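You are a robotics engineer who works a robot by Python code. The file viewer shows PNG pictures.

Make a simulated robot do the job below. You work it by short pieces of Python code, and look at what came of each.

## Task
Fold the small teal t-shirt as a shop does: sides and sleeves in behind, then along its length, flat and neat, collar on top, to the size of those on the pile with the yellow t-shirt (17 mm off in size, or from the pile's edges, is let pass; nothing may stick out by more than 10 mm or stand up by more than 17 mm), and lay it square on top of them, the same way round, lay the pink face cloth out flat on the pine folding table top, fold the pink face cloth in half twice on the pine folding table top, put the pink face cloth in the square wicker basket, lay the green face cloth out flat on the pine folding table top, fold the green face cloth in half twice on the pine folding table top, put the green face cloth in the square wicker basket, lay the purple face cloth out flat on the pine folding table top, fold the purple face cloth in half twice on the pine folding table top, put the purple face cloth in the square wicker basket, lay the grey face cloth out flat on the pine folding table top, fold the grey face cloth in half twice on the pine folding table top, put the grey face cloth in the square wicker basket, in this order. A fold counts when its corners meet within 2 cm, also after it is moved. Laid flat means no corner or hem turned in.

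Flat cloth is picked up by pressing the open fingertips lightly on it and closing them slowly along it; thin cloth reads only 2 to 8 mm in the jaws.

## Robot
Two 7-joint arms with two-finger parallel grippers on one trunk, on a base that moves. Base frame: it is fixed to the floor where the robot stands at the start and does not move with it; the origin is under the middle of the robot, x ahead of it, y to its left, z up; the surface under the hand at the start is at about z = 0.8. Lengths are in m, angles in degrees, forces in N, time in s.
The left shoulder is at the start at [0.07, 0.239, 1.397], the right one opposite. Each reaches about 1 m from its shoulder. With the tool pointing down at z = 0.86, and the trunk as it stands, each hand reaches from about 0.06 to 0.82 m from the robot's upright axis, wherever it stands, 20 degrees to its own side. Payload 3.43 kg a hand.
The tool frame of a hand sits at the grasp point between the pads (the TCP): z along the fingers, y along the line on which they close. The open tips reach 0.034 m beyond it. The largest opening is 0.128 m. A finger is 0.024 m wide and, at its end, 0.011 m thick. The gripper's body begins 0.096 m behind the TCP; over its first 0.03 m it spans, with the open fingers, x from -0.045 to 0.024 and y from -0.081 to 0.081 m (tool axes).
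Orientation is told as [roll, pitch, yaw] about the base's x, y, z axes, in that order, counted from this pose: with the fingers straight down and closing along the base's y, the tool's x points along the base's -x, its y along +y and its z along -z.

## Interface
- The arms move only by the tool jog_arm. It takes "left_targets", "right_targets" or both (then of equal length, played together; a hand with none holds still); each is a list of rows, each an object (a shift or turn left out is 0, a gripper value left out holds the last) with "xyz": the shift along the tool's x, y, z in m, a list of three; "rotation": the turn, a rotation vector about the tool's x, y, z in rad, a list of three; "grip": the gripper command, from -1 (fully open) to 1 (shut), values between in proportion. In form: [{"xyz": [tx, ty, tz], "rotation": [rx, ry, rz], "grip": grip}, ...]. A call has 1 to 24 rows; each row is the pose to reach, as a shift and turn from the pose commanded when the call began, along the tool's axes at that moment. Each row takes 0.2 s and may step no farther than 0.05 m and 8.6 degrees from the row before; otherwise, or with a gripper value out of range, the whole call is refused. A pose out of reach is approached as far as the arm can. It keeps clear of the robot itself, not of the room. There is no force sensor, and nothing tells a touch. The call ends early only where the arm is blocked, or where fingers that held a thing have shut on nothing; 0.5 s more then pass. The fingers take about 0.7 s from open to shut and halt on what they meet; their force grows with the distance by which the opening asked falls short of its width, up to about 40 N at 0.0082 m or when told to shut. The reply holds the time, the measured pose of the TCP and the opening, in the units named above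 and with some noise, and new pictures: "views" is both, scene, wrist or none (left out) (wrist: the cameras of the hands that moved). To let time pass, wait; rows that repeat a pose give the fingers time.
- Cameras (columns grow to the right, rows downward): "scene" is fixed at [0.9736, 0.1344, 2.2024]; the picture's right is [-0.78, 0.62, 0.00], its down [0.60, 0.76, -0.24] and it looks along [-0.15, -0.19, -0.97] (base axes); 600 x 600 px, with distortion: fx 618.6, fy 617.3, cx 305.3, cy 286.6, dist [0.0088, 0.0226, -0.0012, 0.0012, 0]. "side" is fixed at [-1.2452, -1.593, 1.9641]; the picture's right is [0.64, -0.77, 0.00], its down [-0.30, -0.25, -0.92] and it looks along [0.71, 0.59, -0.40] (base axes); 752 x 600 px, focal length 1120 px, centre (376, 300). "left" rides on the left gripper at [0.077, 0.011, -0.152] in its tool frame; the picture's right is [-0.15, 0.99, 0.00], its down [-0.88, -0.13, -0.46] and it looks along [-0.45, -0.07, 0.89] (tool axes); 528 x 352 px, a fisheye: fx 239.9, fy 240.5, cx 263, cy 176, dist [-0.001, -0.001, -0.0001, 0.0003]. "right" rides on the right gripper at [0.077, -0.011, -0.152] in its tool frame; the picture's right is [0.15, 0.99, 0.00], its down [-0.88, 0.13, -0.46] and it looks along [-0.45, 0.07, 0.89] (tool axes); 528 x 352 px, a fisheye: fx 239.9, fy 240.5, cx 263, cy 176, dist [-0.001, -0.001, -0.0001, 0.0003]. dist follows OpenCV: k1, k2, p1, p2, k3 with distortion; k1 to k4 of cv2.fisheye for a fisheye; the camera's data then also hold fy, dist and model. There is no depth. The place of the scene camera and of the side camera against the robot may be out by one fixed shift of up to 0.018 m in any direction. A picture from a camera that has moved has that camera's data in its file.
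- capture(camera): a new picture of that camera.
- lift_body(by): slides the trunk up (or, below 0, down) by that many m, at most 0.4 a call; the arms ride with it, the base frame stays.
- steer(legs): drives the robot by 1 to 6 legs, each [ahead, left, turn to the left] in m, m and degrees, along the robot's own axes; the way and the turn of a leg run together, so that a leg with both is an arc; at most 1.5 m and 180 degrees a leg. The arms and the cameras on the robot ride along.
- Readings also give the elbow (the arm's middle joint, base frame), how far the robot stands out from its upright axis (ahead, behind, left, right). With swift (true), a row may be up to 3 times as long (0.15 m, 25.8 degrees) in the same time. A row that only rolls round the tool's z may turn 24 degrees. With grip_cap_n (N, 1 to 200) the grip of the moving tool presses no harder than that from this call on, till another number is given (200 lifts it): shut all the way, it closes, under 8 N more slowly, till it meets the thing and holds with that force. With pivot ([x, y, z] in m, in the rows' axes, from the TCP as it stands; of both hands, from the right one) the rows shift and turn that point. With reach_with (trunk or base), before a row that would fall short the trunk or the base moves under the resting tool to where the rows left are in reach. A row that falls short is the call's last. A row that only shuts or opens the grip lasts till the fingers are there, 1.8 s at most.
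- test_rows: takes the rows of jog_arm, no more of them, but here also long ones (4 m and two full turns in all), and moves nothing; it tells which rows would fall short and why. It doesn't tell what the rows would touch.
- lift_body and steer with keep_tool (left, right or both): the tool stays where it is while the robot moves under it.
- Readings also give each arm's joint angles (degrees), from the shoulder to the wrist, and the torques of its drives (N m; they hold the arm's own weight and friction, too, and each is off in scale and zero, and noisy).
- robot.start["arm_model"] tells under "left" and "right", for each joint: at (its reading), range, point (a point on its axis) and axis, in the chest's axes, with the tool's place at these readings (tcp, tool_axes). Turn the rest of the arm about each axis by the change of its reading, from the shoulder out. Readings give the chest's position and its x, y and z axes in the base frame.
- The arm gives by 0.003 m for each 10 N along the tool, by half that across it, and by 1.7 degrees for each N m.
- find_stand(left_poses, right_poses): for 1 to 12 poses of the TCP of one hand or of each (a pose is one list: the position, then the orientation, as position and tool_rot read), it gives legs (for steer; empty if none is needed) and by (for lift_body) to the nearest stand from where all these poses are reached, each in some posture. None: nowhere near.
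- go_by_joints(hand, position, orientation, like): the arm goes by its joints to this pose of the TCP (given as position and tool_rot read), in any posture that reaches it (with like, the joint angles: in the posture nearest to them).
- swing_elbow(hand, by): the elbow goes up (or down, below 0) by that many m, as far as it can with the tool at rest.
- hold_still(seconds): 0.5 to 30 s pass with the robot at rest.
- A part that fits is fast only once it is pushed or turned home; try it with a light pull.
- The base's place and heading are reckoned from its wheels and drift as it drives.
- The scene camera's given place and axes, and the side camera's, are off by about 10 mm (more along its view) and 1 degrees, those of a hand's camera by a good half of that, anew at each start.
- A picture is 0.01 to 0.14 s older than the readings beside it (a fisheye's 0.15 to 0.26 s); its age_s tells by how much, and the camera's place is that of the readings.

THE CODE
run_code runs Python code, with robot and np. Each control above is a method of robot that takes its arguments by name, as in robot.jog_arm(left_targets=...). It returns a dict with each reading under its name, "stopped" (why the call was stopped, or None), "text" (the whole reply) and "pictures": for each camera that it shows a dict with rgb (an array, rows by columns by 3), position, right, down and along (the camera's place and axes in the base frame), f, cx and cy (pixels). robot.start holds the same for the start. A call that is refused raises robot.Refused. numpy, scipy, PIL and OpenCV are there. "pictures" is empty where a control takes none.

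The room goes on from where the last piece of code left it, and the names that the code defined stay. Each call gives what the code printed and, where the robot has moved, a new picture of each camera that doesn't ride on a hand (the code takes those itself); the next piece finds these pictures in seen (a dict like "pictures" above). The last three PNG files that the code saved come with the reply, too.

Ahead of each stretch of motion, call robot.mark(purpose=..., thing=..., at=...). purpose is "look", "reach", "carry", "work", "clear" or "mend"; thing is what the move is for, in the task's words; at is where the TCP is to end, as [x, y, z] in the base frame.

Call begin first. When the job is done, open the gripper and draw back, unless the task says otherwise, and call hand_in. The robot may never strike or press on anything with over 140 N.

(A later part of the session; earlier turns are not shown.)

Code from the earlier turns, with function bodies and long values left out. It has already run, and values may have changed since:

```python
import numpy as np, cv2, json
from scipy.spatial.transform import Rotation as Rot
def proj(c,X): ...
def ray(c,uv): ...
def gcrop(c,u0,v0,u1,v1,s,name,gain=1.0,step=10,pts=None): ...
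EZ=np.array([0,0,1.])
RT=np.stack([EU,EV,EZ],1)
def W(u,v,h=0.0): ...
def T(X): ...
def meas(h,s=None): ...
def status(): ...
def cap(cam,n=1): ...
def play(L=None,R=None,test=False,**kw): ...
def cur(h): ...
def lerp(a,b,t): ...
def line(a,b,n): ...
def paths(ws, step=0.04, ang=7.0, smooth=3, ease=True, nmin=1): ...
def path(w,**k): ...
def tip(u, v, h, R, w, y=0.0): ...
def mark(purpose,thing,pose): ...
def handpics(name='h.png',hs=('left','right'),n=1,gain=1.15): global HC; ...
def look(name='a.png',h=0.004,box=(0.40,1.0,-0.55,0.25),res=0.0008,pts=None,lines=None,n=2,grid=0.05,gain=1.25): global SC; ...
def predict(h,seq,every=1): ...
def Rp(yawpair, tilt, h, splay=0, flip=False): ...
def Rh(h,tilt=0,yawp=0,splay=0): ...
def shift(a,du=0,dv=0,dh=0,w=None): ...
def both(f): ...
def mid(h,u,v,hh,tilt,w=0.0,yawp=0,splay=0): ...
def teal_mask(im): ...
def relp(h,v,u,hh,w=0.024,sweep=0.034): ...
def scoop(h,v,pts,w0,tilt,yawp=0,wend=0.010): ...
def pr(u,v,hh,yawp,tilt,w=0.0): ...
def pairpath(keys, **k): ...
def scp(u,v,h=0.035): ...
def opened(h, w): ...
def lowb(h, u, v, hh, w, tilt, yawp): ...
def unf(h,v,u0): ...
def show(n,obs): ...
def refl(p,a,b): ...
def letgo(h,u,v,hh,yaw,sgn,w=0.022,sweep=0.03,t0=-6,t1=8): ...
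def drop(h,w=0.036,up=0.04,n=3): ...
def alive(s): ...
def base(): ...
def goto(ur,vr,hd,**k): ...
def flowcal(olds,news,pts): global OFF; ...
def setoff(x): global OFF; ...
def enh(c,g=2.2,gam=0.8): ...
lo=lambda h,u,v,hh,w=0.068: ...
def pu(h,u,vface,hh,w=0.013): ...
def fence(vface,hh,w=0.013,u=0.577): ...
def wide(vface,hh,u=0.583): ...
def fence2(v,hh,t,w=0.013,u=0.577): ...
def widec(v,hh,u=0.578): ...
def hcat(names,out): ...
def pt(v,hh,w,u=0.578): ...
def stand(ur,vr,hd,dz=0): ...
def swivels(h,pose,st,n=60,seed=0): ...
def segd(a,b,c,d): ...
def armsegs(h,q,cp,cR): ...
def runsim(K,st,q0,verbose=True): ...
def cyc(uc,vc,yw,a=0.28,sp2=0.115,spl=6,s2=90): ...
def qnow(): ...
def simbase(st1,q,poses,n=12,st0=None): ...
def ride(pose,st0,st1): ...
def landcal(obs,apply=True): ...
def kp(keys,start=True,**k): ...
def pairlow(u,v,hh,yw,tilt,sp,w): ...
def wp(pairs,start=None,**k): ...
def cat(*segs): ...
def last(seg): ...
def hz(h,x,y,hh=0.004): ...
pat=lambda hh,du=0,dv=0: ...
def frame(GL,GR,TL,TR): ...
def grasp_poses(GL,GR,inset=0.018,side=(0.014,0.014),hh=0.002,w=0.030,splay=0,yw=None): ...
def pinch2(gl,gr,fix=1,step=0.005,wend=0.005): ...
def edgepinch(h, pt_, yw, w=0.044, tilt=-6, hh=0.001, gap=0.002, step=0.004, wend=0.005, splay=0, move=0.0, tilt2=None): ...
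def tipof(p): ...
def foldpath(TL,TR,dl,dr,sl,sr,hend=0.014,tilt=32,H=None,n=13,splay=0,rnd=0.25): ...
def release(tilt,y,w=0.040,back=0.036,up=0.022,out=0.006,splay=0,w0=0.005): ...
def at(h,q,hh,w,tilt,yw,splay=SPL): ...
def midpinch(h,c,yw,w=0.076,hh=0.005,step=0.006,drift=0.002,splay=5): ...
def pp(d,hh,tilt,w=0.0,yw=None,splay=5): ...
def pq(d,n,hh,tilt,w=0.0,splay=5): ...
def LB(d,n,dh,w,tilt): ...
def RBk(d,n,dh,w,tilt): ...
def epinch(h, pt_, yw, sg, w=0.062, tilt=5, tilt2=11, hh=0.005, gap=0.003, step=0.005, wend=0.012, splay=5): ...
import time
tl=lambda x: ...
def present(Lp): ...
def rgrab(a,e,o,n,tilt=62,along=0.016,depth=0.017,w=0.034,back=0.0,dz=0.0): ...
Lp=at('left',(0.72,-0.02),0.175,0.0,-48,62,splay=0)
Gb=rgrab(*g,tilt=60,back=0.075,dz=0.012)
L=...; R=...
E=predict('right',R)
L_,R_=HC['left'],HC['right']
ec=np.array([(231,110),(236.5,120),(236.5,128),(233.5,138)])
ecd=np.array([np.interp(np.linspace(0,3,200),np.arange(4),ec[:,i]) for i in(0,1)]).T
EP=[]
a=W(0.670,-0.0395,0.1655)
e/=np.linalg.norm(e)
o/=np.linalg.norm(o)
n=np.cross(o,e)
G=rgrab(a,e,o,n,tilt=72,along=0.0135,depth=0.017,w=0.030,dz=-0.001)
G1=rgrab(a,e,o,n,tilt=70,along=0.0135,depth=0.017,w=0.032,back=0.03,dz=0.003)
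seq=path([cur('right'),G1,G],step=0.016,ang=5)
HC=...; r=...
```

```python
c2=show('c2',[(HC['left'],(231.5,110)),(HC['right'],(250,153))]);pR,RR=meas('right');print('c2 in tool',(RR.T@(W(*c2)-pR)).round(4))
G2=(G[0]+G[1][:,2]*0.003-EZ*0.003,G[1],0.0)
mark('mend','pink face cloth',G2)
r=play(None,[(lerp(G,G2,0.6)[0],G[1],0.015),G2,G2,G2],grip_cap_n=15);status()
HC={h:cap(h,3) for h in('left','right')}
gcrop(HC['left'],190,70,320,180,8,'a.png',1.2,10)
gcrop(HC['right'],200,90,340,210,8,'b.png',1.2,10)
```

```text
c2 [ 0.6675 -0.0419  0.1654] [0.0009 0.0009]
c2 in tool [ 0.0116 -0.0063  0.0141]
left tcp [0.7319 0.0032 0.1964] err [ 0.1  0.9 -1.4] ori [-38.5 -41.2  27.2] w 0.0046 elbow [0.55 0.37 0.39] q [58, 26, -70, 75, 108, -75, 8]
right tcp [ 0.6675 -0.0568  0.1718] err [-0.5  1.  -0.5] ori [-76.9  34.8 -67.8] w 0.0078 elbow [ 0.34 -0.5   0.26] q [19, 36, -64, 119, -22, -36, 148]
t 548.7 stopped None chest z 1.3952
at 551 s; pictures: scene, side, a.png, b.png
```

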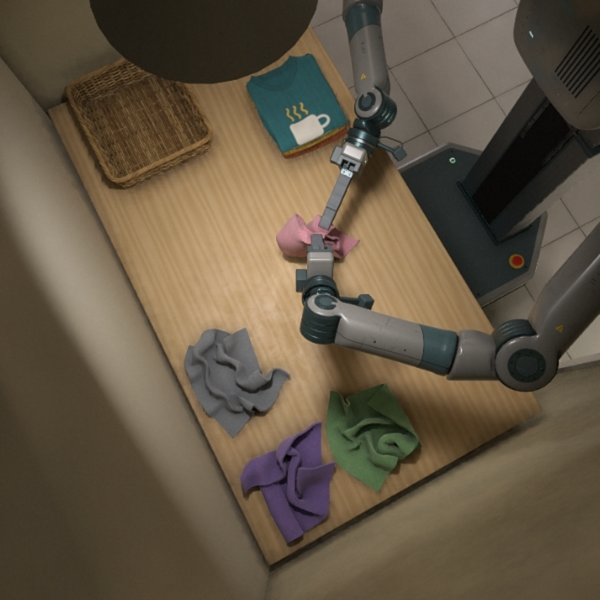

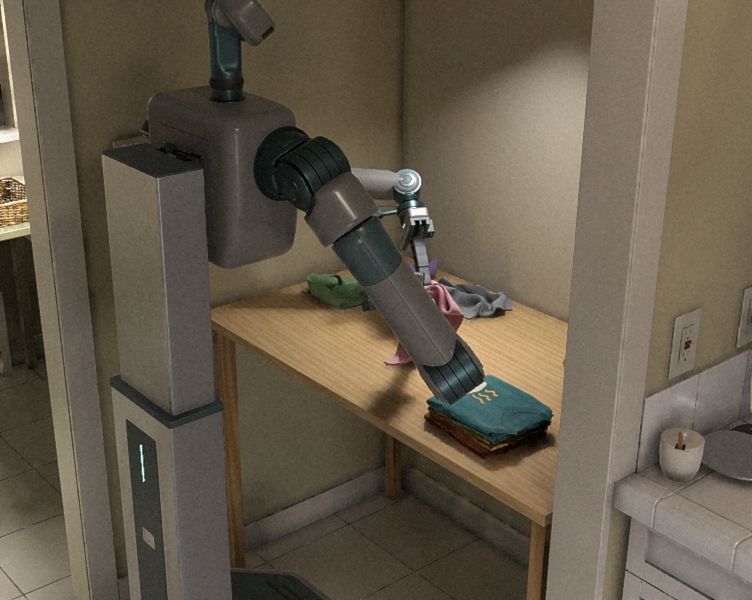

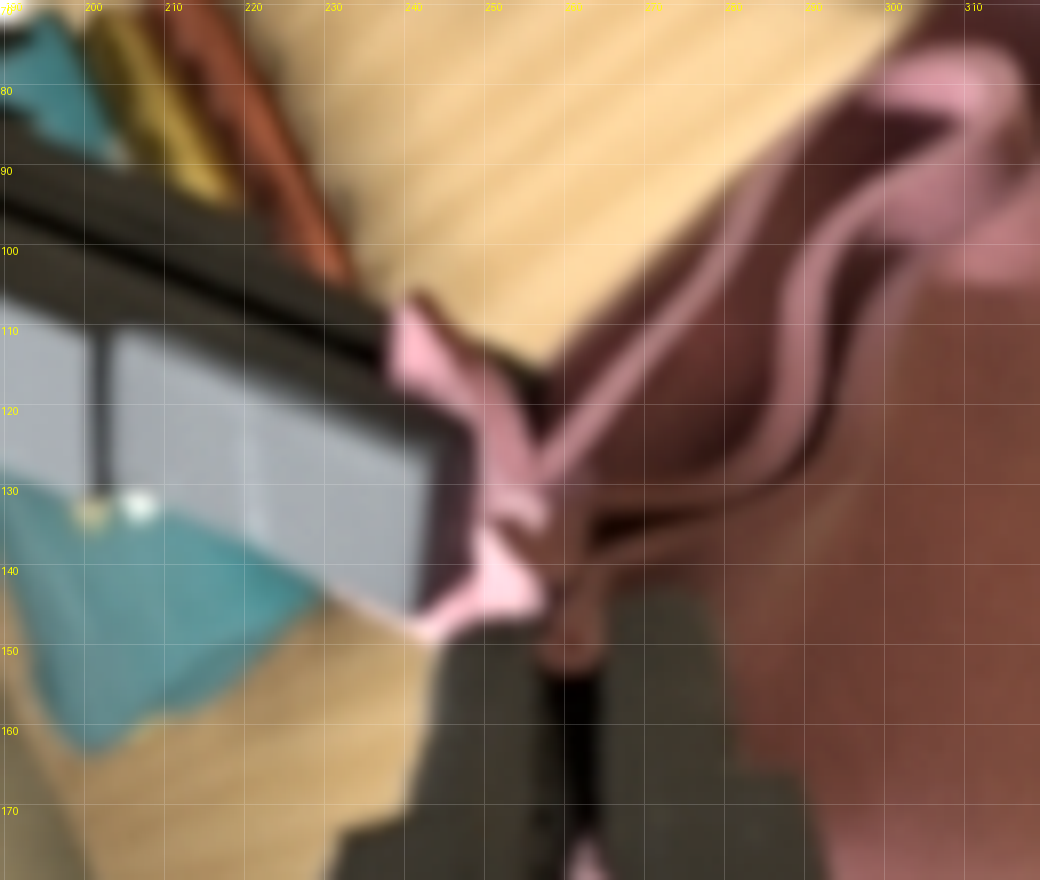

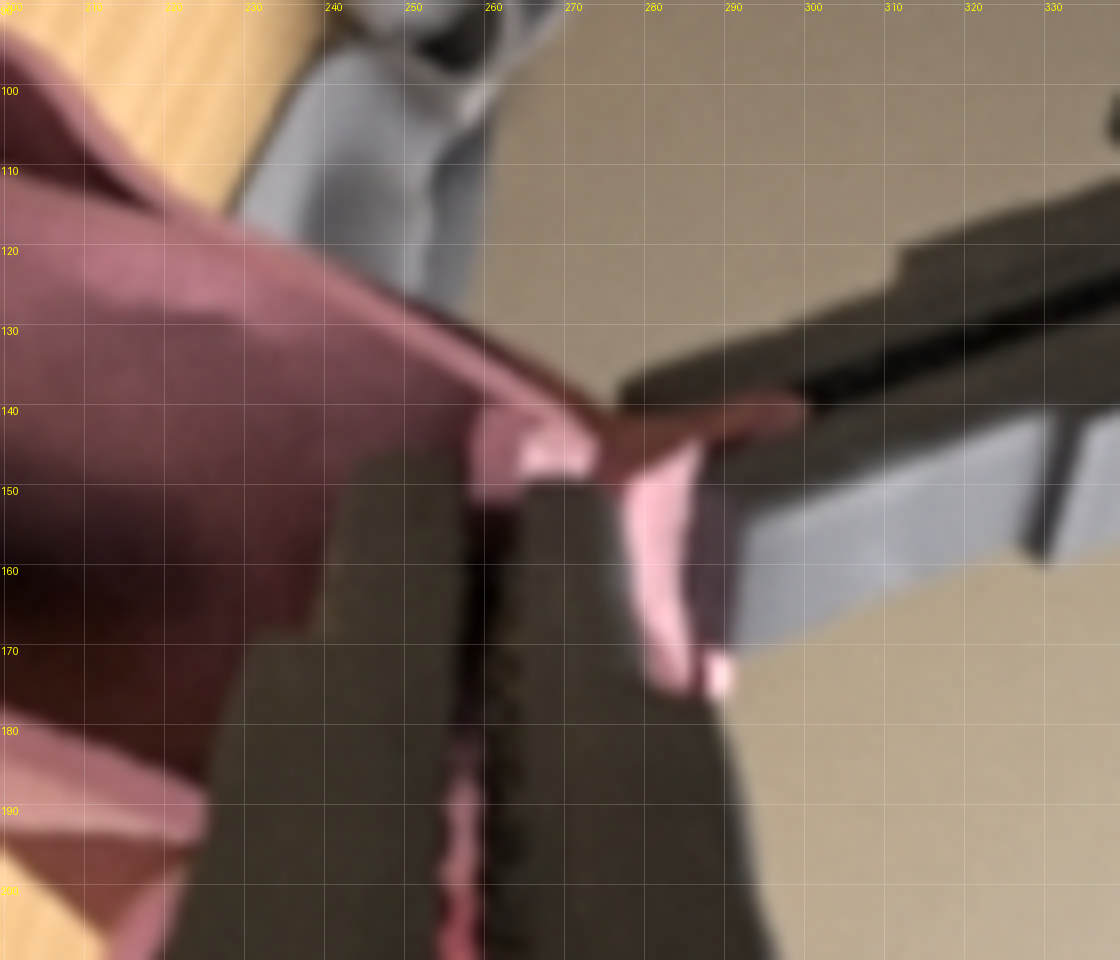

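```python
handpics('h.png',n=2)
look('a.png',box=(0.50,0.85,-0.20,0.15),res=0.0004,n=4)
status()
```

```text
left tcp [0.7319 0.0032 0.1964] err [ 0.1  0.9 -1.4] ori [-38.5 -41.2  27.2] w 0.0046 elbow [0.55 0.37 0.39] q [58, 26, -70, 75, 108, -75, 8]
right tcp [ 0.6675 -0.0568  0.1718] err [-0.5  1.  -0.5] ori [-76.9  34.8 -67.8] w 0.0078 elbow [ 0.34 -0.5   0.26] q [19, 36, -64, 119, -22, -36, 148]
t 548.7 stopped None chest z 1.3952
at 551 s; pictures: h.png, a.png
```

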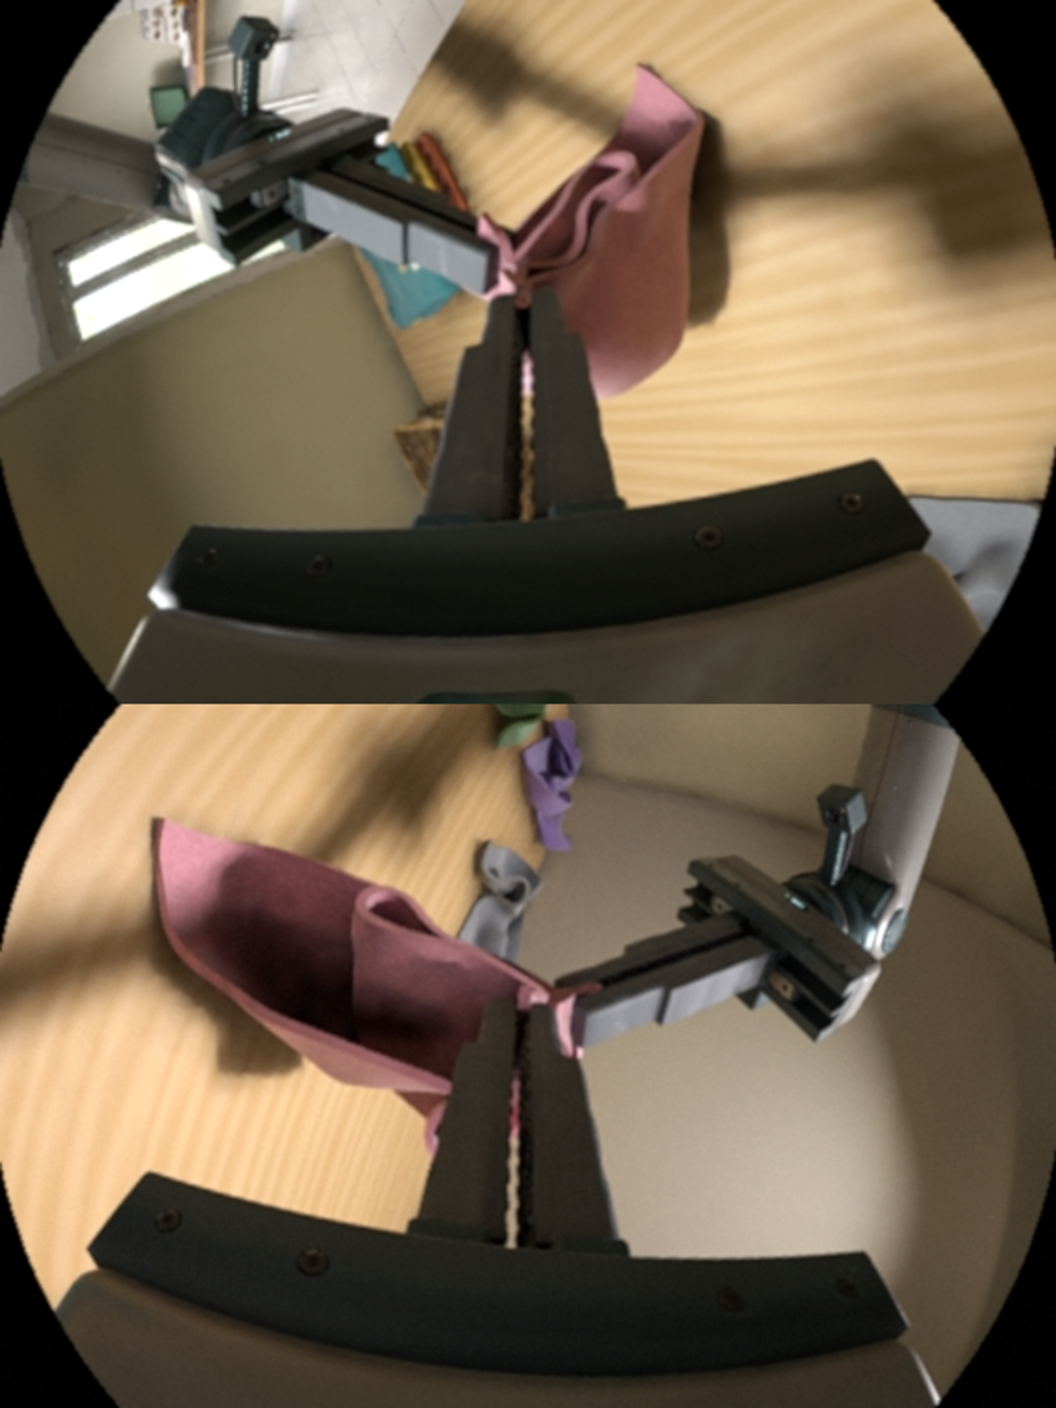

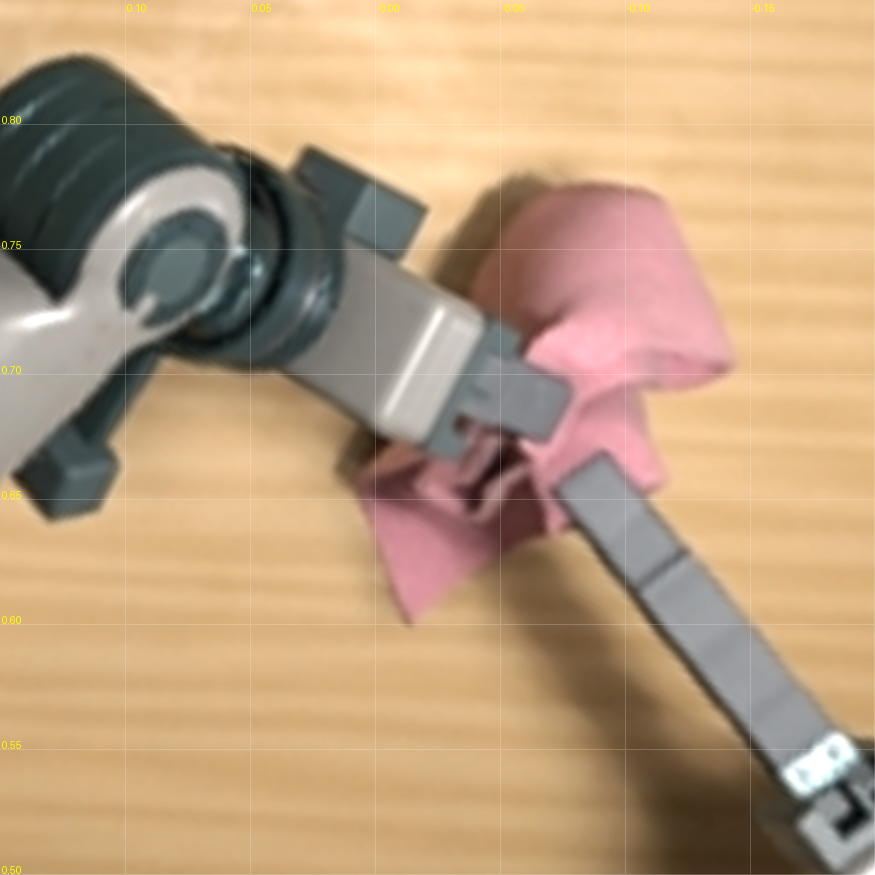

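```python
cR=cur('right');t0=tipof(cR);yw0=np.degrees(np.arctan2(0.59,0.79))
def Rroll(yw,ti,roll): return Rp(yw,ti,'right',0,True)@Rot.from_euler('z',-roll,degrees=True).as_matrix()
print(np.degrees(Rot.from_matrix(cR[1].T@Rroll(yw0,72,0)).magnitude()),np.degrees(Rot.from_matrix(Rh('right',35,0,0).T@Rroll(0,35,180)).magnitude()))
Rk=[cR,tip(0.715,-0.07,0.25,Rroll(28,62,25),0),tip(0.75,-0.11,0.35,Rroll(15,50,75),0),tip(0.77,-0.14,0.40,Rroll(5,42,130),0),tip(0.77,-0.15,0.40,Rroll(0,38,180),0)]
cL=cur('left');zl=cL[1][:,2]
Lo=[(cL[0]-zl*0.001,cL[1],0.014),(cL[0]-zl*0.003,cL[1],0.03),(cL[0]-zl*0.008,cL[1],0.045),(cL[0]-zl*0.025,cL[1],0.045),(cL[0]-zl*0.05,cL[1],0.045)]
Lw=at('left',(0.77,0.05),0.17,0.045,5,5,splay=45)
Ls=path([Lo[-1],shift(lerp(Lo[-1],Lw,0.5),dv=0.02,dh=0.01),Lw],step=0.02,ang=6)
Rs=path(Rk,step=0.035,ang=8.3)
print(len(Ls),len(Rs));L=Lo+Ls;R=[cR]*4+Rs
EL=predict('left',L);ER=predict('right',R)
r=play(L,R,test=True)
```

```text
0.0 7.460762201186222e-15
14 21
left elbow v range 0.37 0.46 h min 0.38 end [0.48 0.46 0.38] q [49, 39, -64, 92, 89, -53, -51] res 0.0002
right elbow v range -0.51 -0.48 h min 0.26 end [ 0.57 -0.48  0.67] q [102, 35, -102, 126, 56, -82, 6] res 0.0001
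test 25 rows: every row is in reach
at 551 s; pictures: scene, side
```

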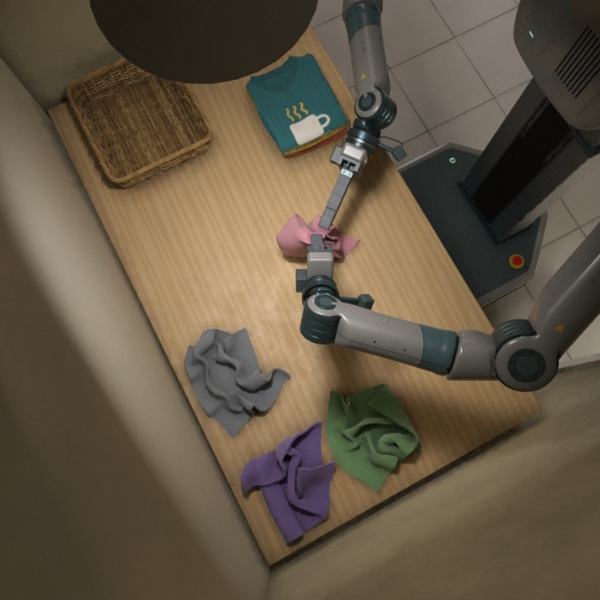

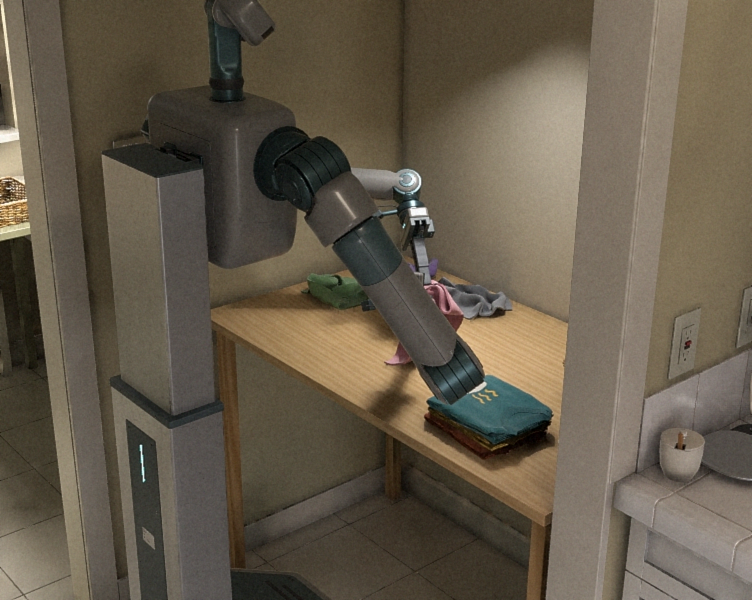

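```python
Lw=at('left',(0.79,0.035),0.17,0.045,5,5,splay=42)
Ls=path([Lo[-1],shift(lerp(Lo[-1],Lw,0.5),dv=0.02,dh=0.01),Lw],step=0.02,ang=6)
L=Lo+Ls;R=[cR]*3+Rs
EL=predict('left',L)
mark('mend','pink face cloth',Rs[-1])
r=play(L,R,grip_cap_n=20);status()
handpics('h.png',n=2)
SD=cap('side',4);p=proj(SD,W(0.77,-0.15,0.22))[0].astype(int);sb=(p[0]-90,p[1]-120,p[0]+90,p[1]+120);print(sb);gcrop(SD,*sb,5,'s.png',1.35,0)
```

```text
left elbow v range 0.37 0.44 h min 0.39 end [0.51 0.44 0.39] q [53, 36, -66, 89, 87, -55, -48] res 0.0002
left tcp [0.7858 0.0583 0.1944] err [-0.   0.8 -0.8] ori [-83.4 -41.5  -9.4] w 0.0447 elbow [0.5  0.44 0.39] q [53, 36, -66, 90, 86, -55, -48]
right tcp [ 0.7489 -0.149   0.4269] err [-0.1  1.   0.1] ori [ 90.3  -0.1 -38. ] w 0.0032 elbow [ 0.57 -0.48  0.66] q [101, 35, -100, 127, 56, -84, 6]
t 557.2 stopped None chest z 1.3952
(np.int64(390), np.int64(158), np.int64(570), np.int64(398))
at 562 s; pictures: scene, side, h.png, s.png
```

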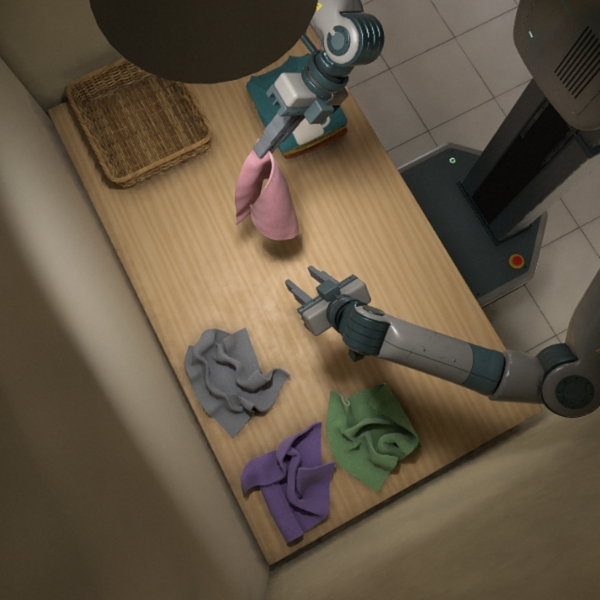

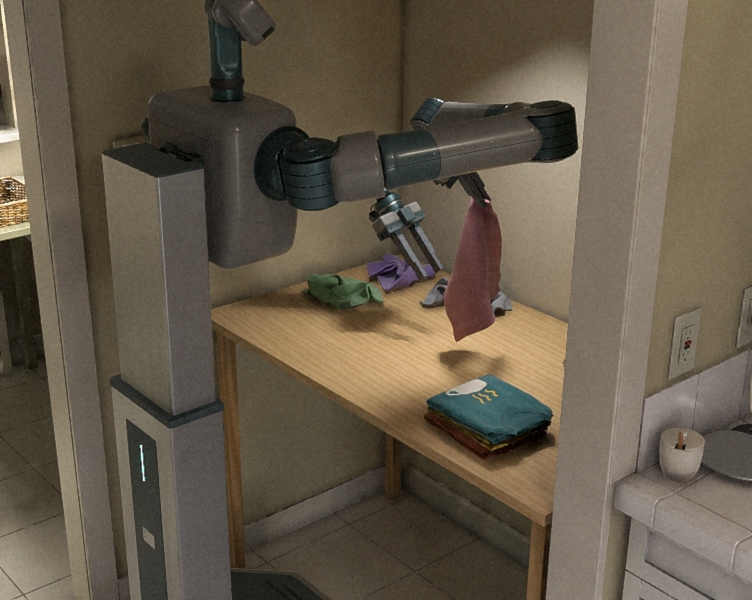

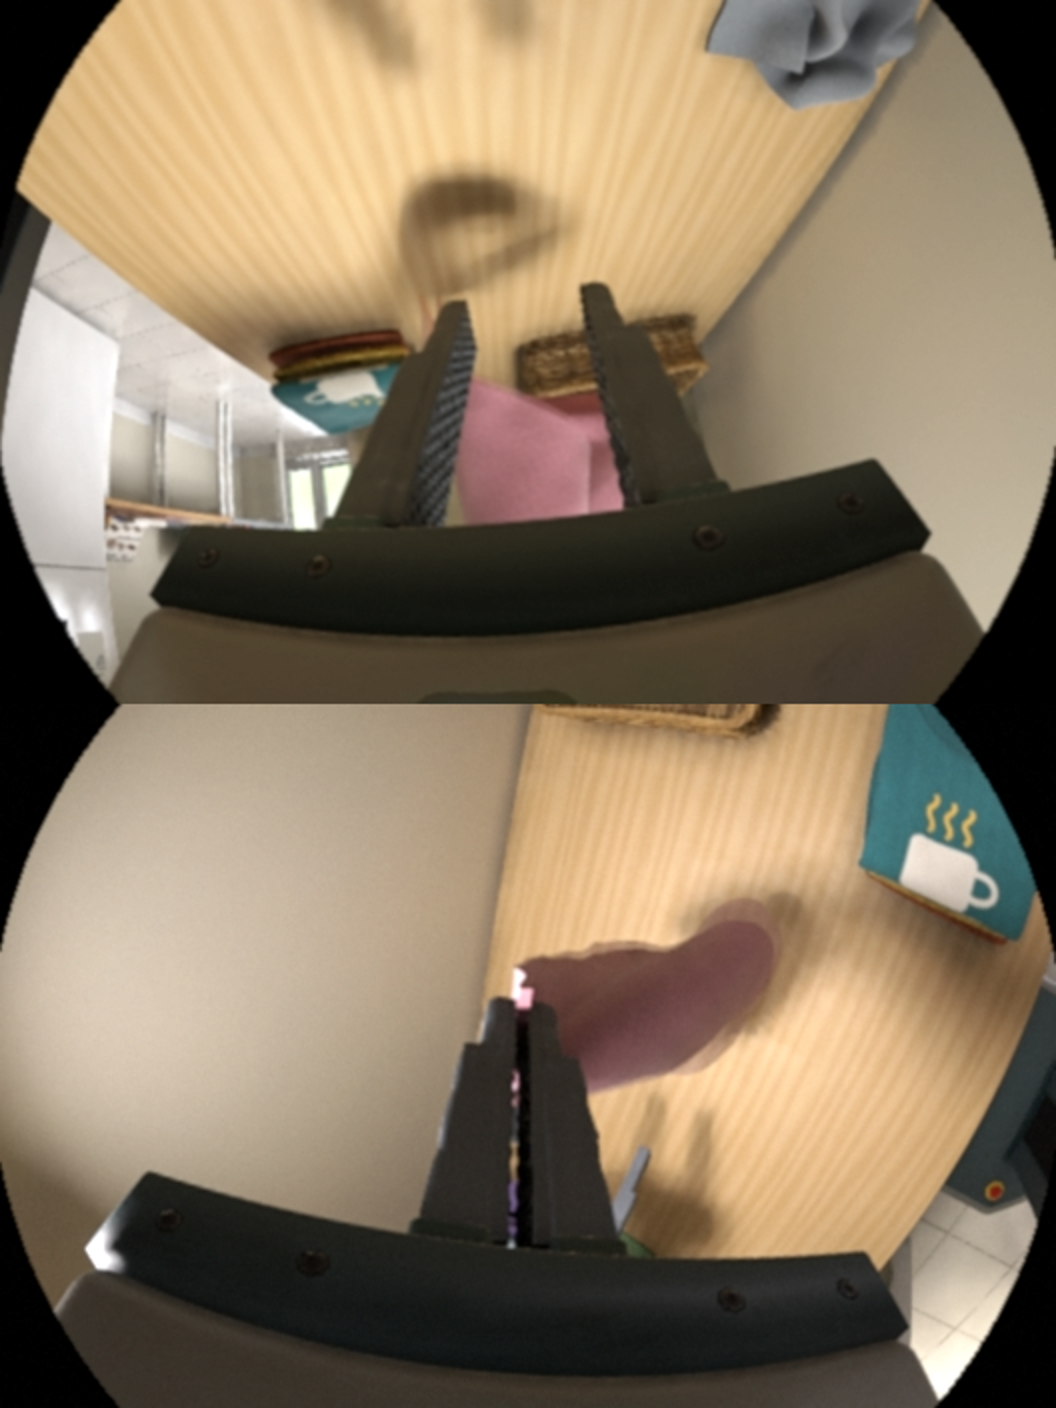

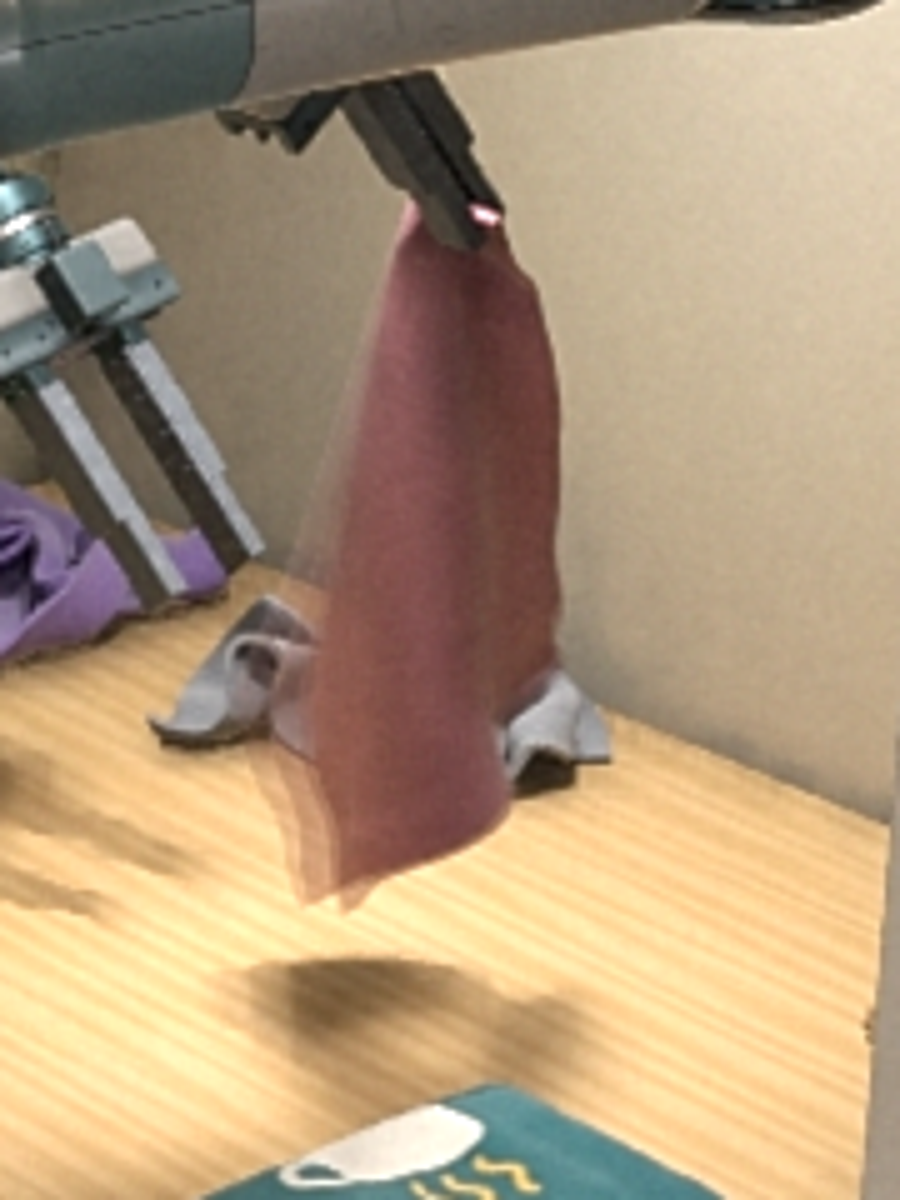

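```python
SC=cap('scene',3);gcrop(SC,205,120,335,270,8,'a.png',1.3,10)
SD=cap('side',3);gcrop(SD,*sb,5,'s.png',1.5,0)
HC={h:cap(h,2) for h in('left','right')}
gcrop(HC['left'],200,150,350,275,8,'b.png',1.2,10)
```

```text
at 564 s; pictures: a.png, s.png, b.png
```

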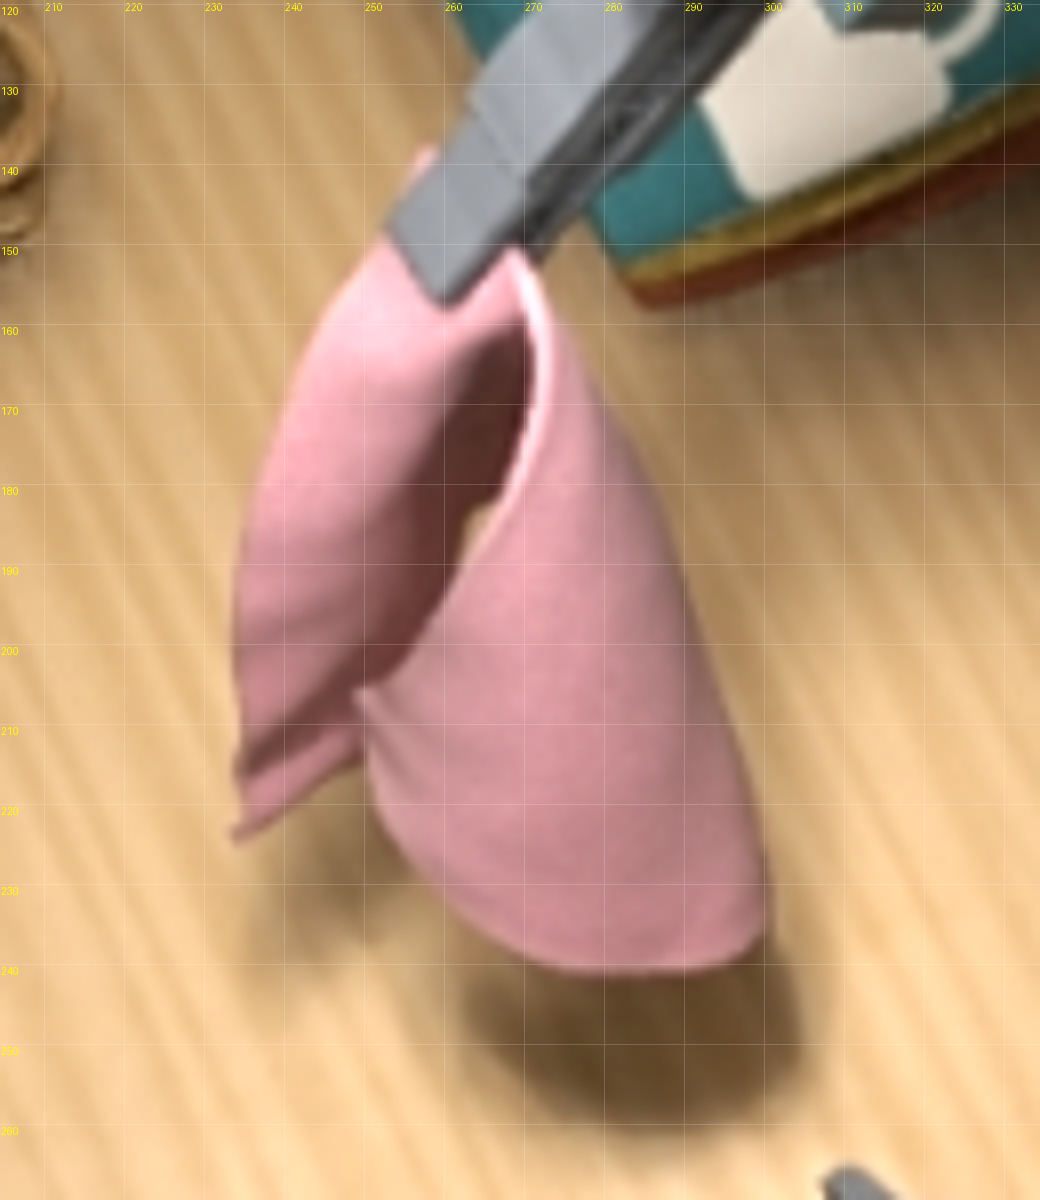

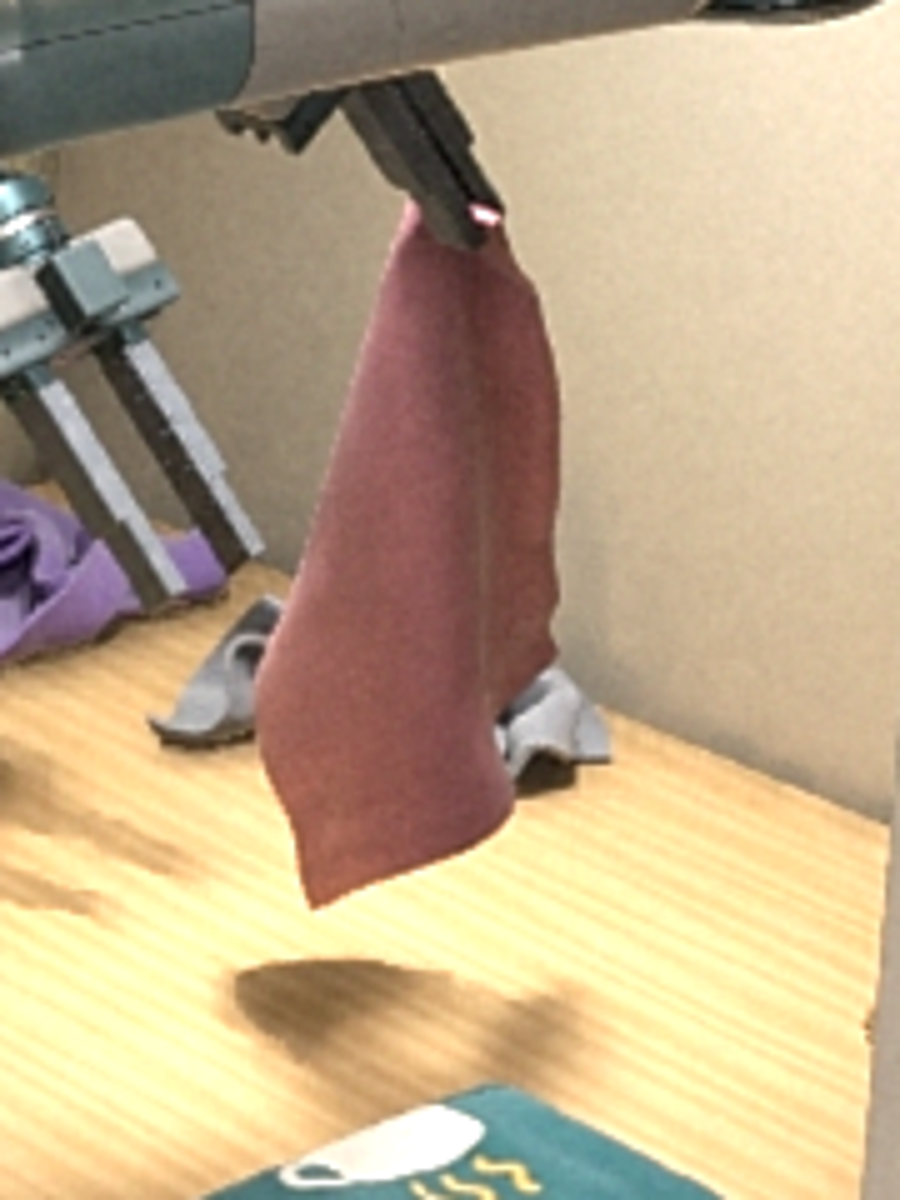

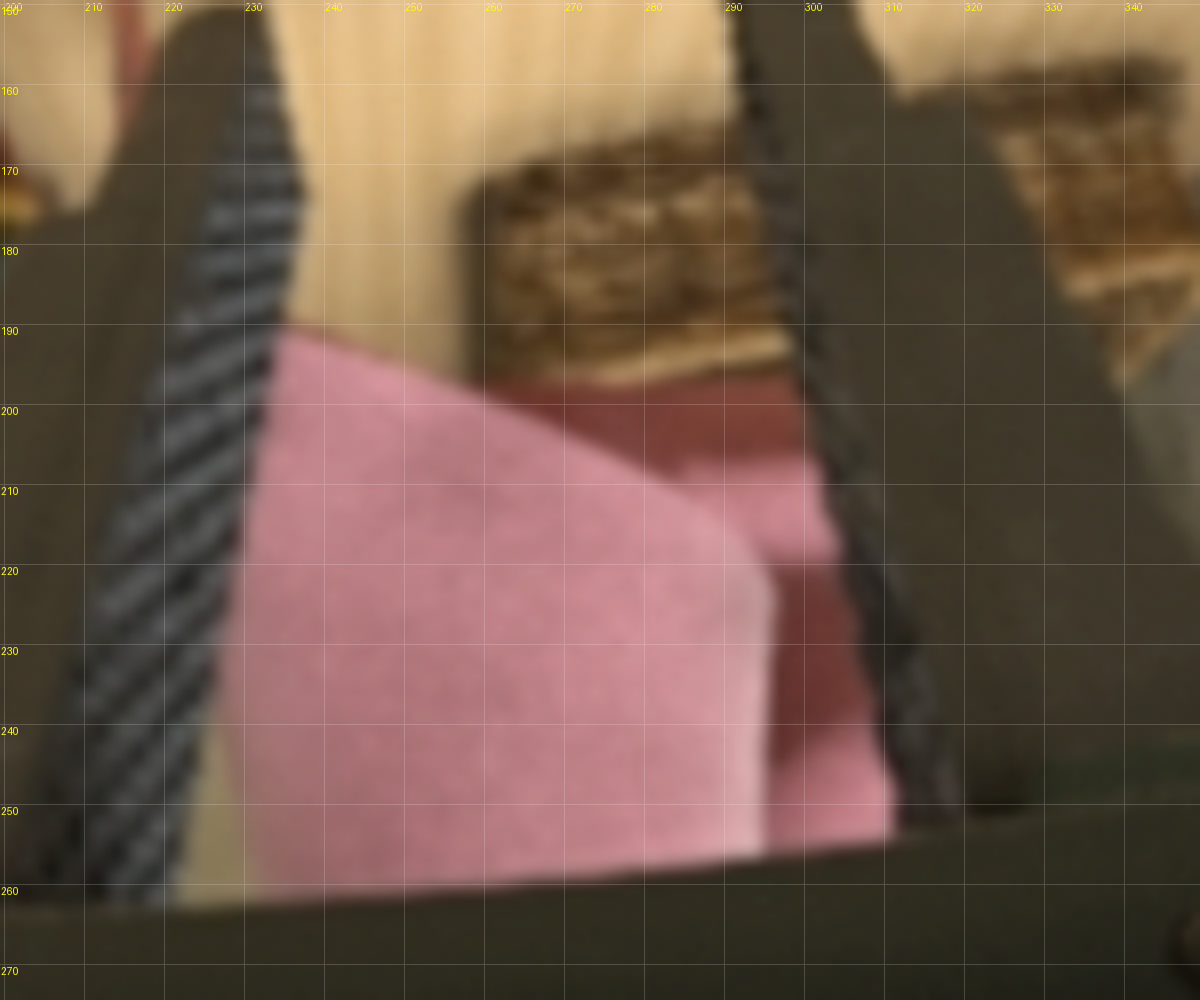

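```python
def Rnorm(yw,ti,roll): return Rh('right',ti,yw,0)@Rot.from_euler('z',roll,degrees=True).as_matrix()
for ro in(50,-50): print(ro,(-Rnorm(0,85,ro)[:,0]@RT).round(2))
ro=50 if (-Rnorm(0,85,50)[:,0]@RT)[2]<0 else -50
Rpz=tip(0.80,-0.165,0.39,Rnorm(12,85,ro*1.1),0)
Rs=path([cur('right'),Rpz],step=0.03,ang=6)
print(len(Rs));E=predict('right',Rs);r=play(None,Rs,test=True)
```

```text
50 [0.07 0.64 0.76]
-50 [-0.07  0.64 -0.76]
14
right elbow v range -0.48 -0.47 h min 0.63 end [ 0.58 -0.48  0.63] q [98, 33, -139, 132, -22, -89, -19] res 0.0
test 14 rows: every row is in reach
at 564 s; pictures: scene, side
```

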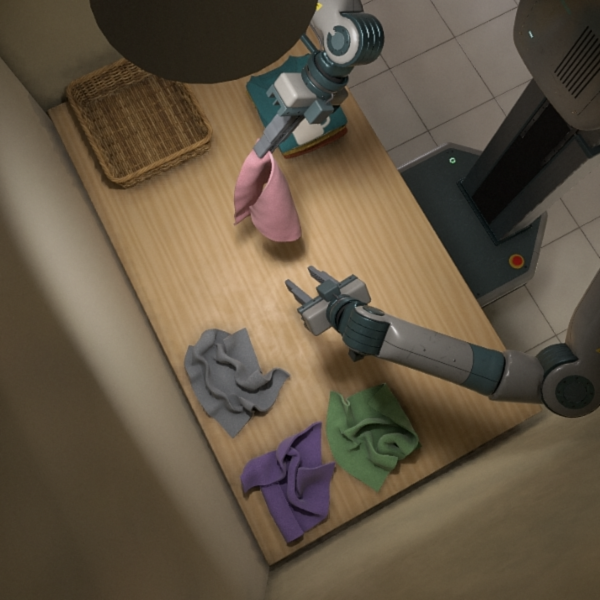

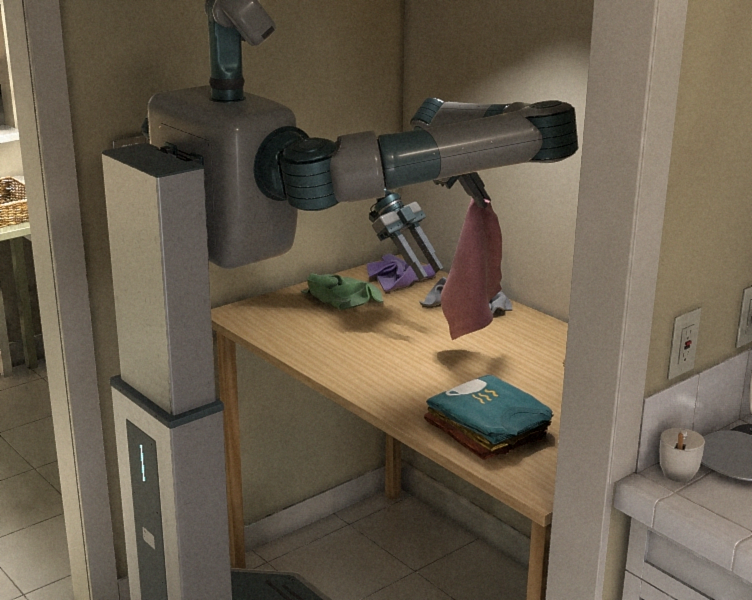

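```python
Lw=at('left',(0.79,0.015),0.145,0.045,5,8,splay=56)
Ls=line(cur('left'),Lw,len(Rs));E=predict('left',Ls)
mark('mend','pink face cloth',Rpz)
r=play(Ls,Rs);status()
time.sleep(1.5)
SC=cap('scene',2);gcrop(SC,185,120,335,290,7,'a.png',1.3,10)
SD=cap('side',2);gcrop(SD,*sb,5,'s.png',1.5,0)
handpics('h.png',n=1)
```

```text
left elbow v range 0.43 0.44 h min 0.34 end [0.47 0.43 0.34] q [43, 34, -59, 84, 98, -46, -64] res 0.0002
left tcp [0.7844 0.0438 0.1627] err [ 0.   1.1 -1.2] ori [-76.2 -54.4 -16.4] w 0.0447 elbow [0.47 0.44 0.34] q [43, 35, -60, 85, 98, -46, -64]
right tcp [ 0.7662 -0.1716  0.3927] err [-0.7  0.4 -0.3] ori [146.   12.  -84.9] w 0.0032 elbow [ 0.55 -0.52  0.57] q [88, 40, -125, 133, -24, -85, -31]
t 567.1 stopped None chest z 1.3948
at 573 s; pictures: scene, side, a.png, s.png, h.png
```

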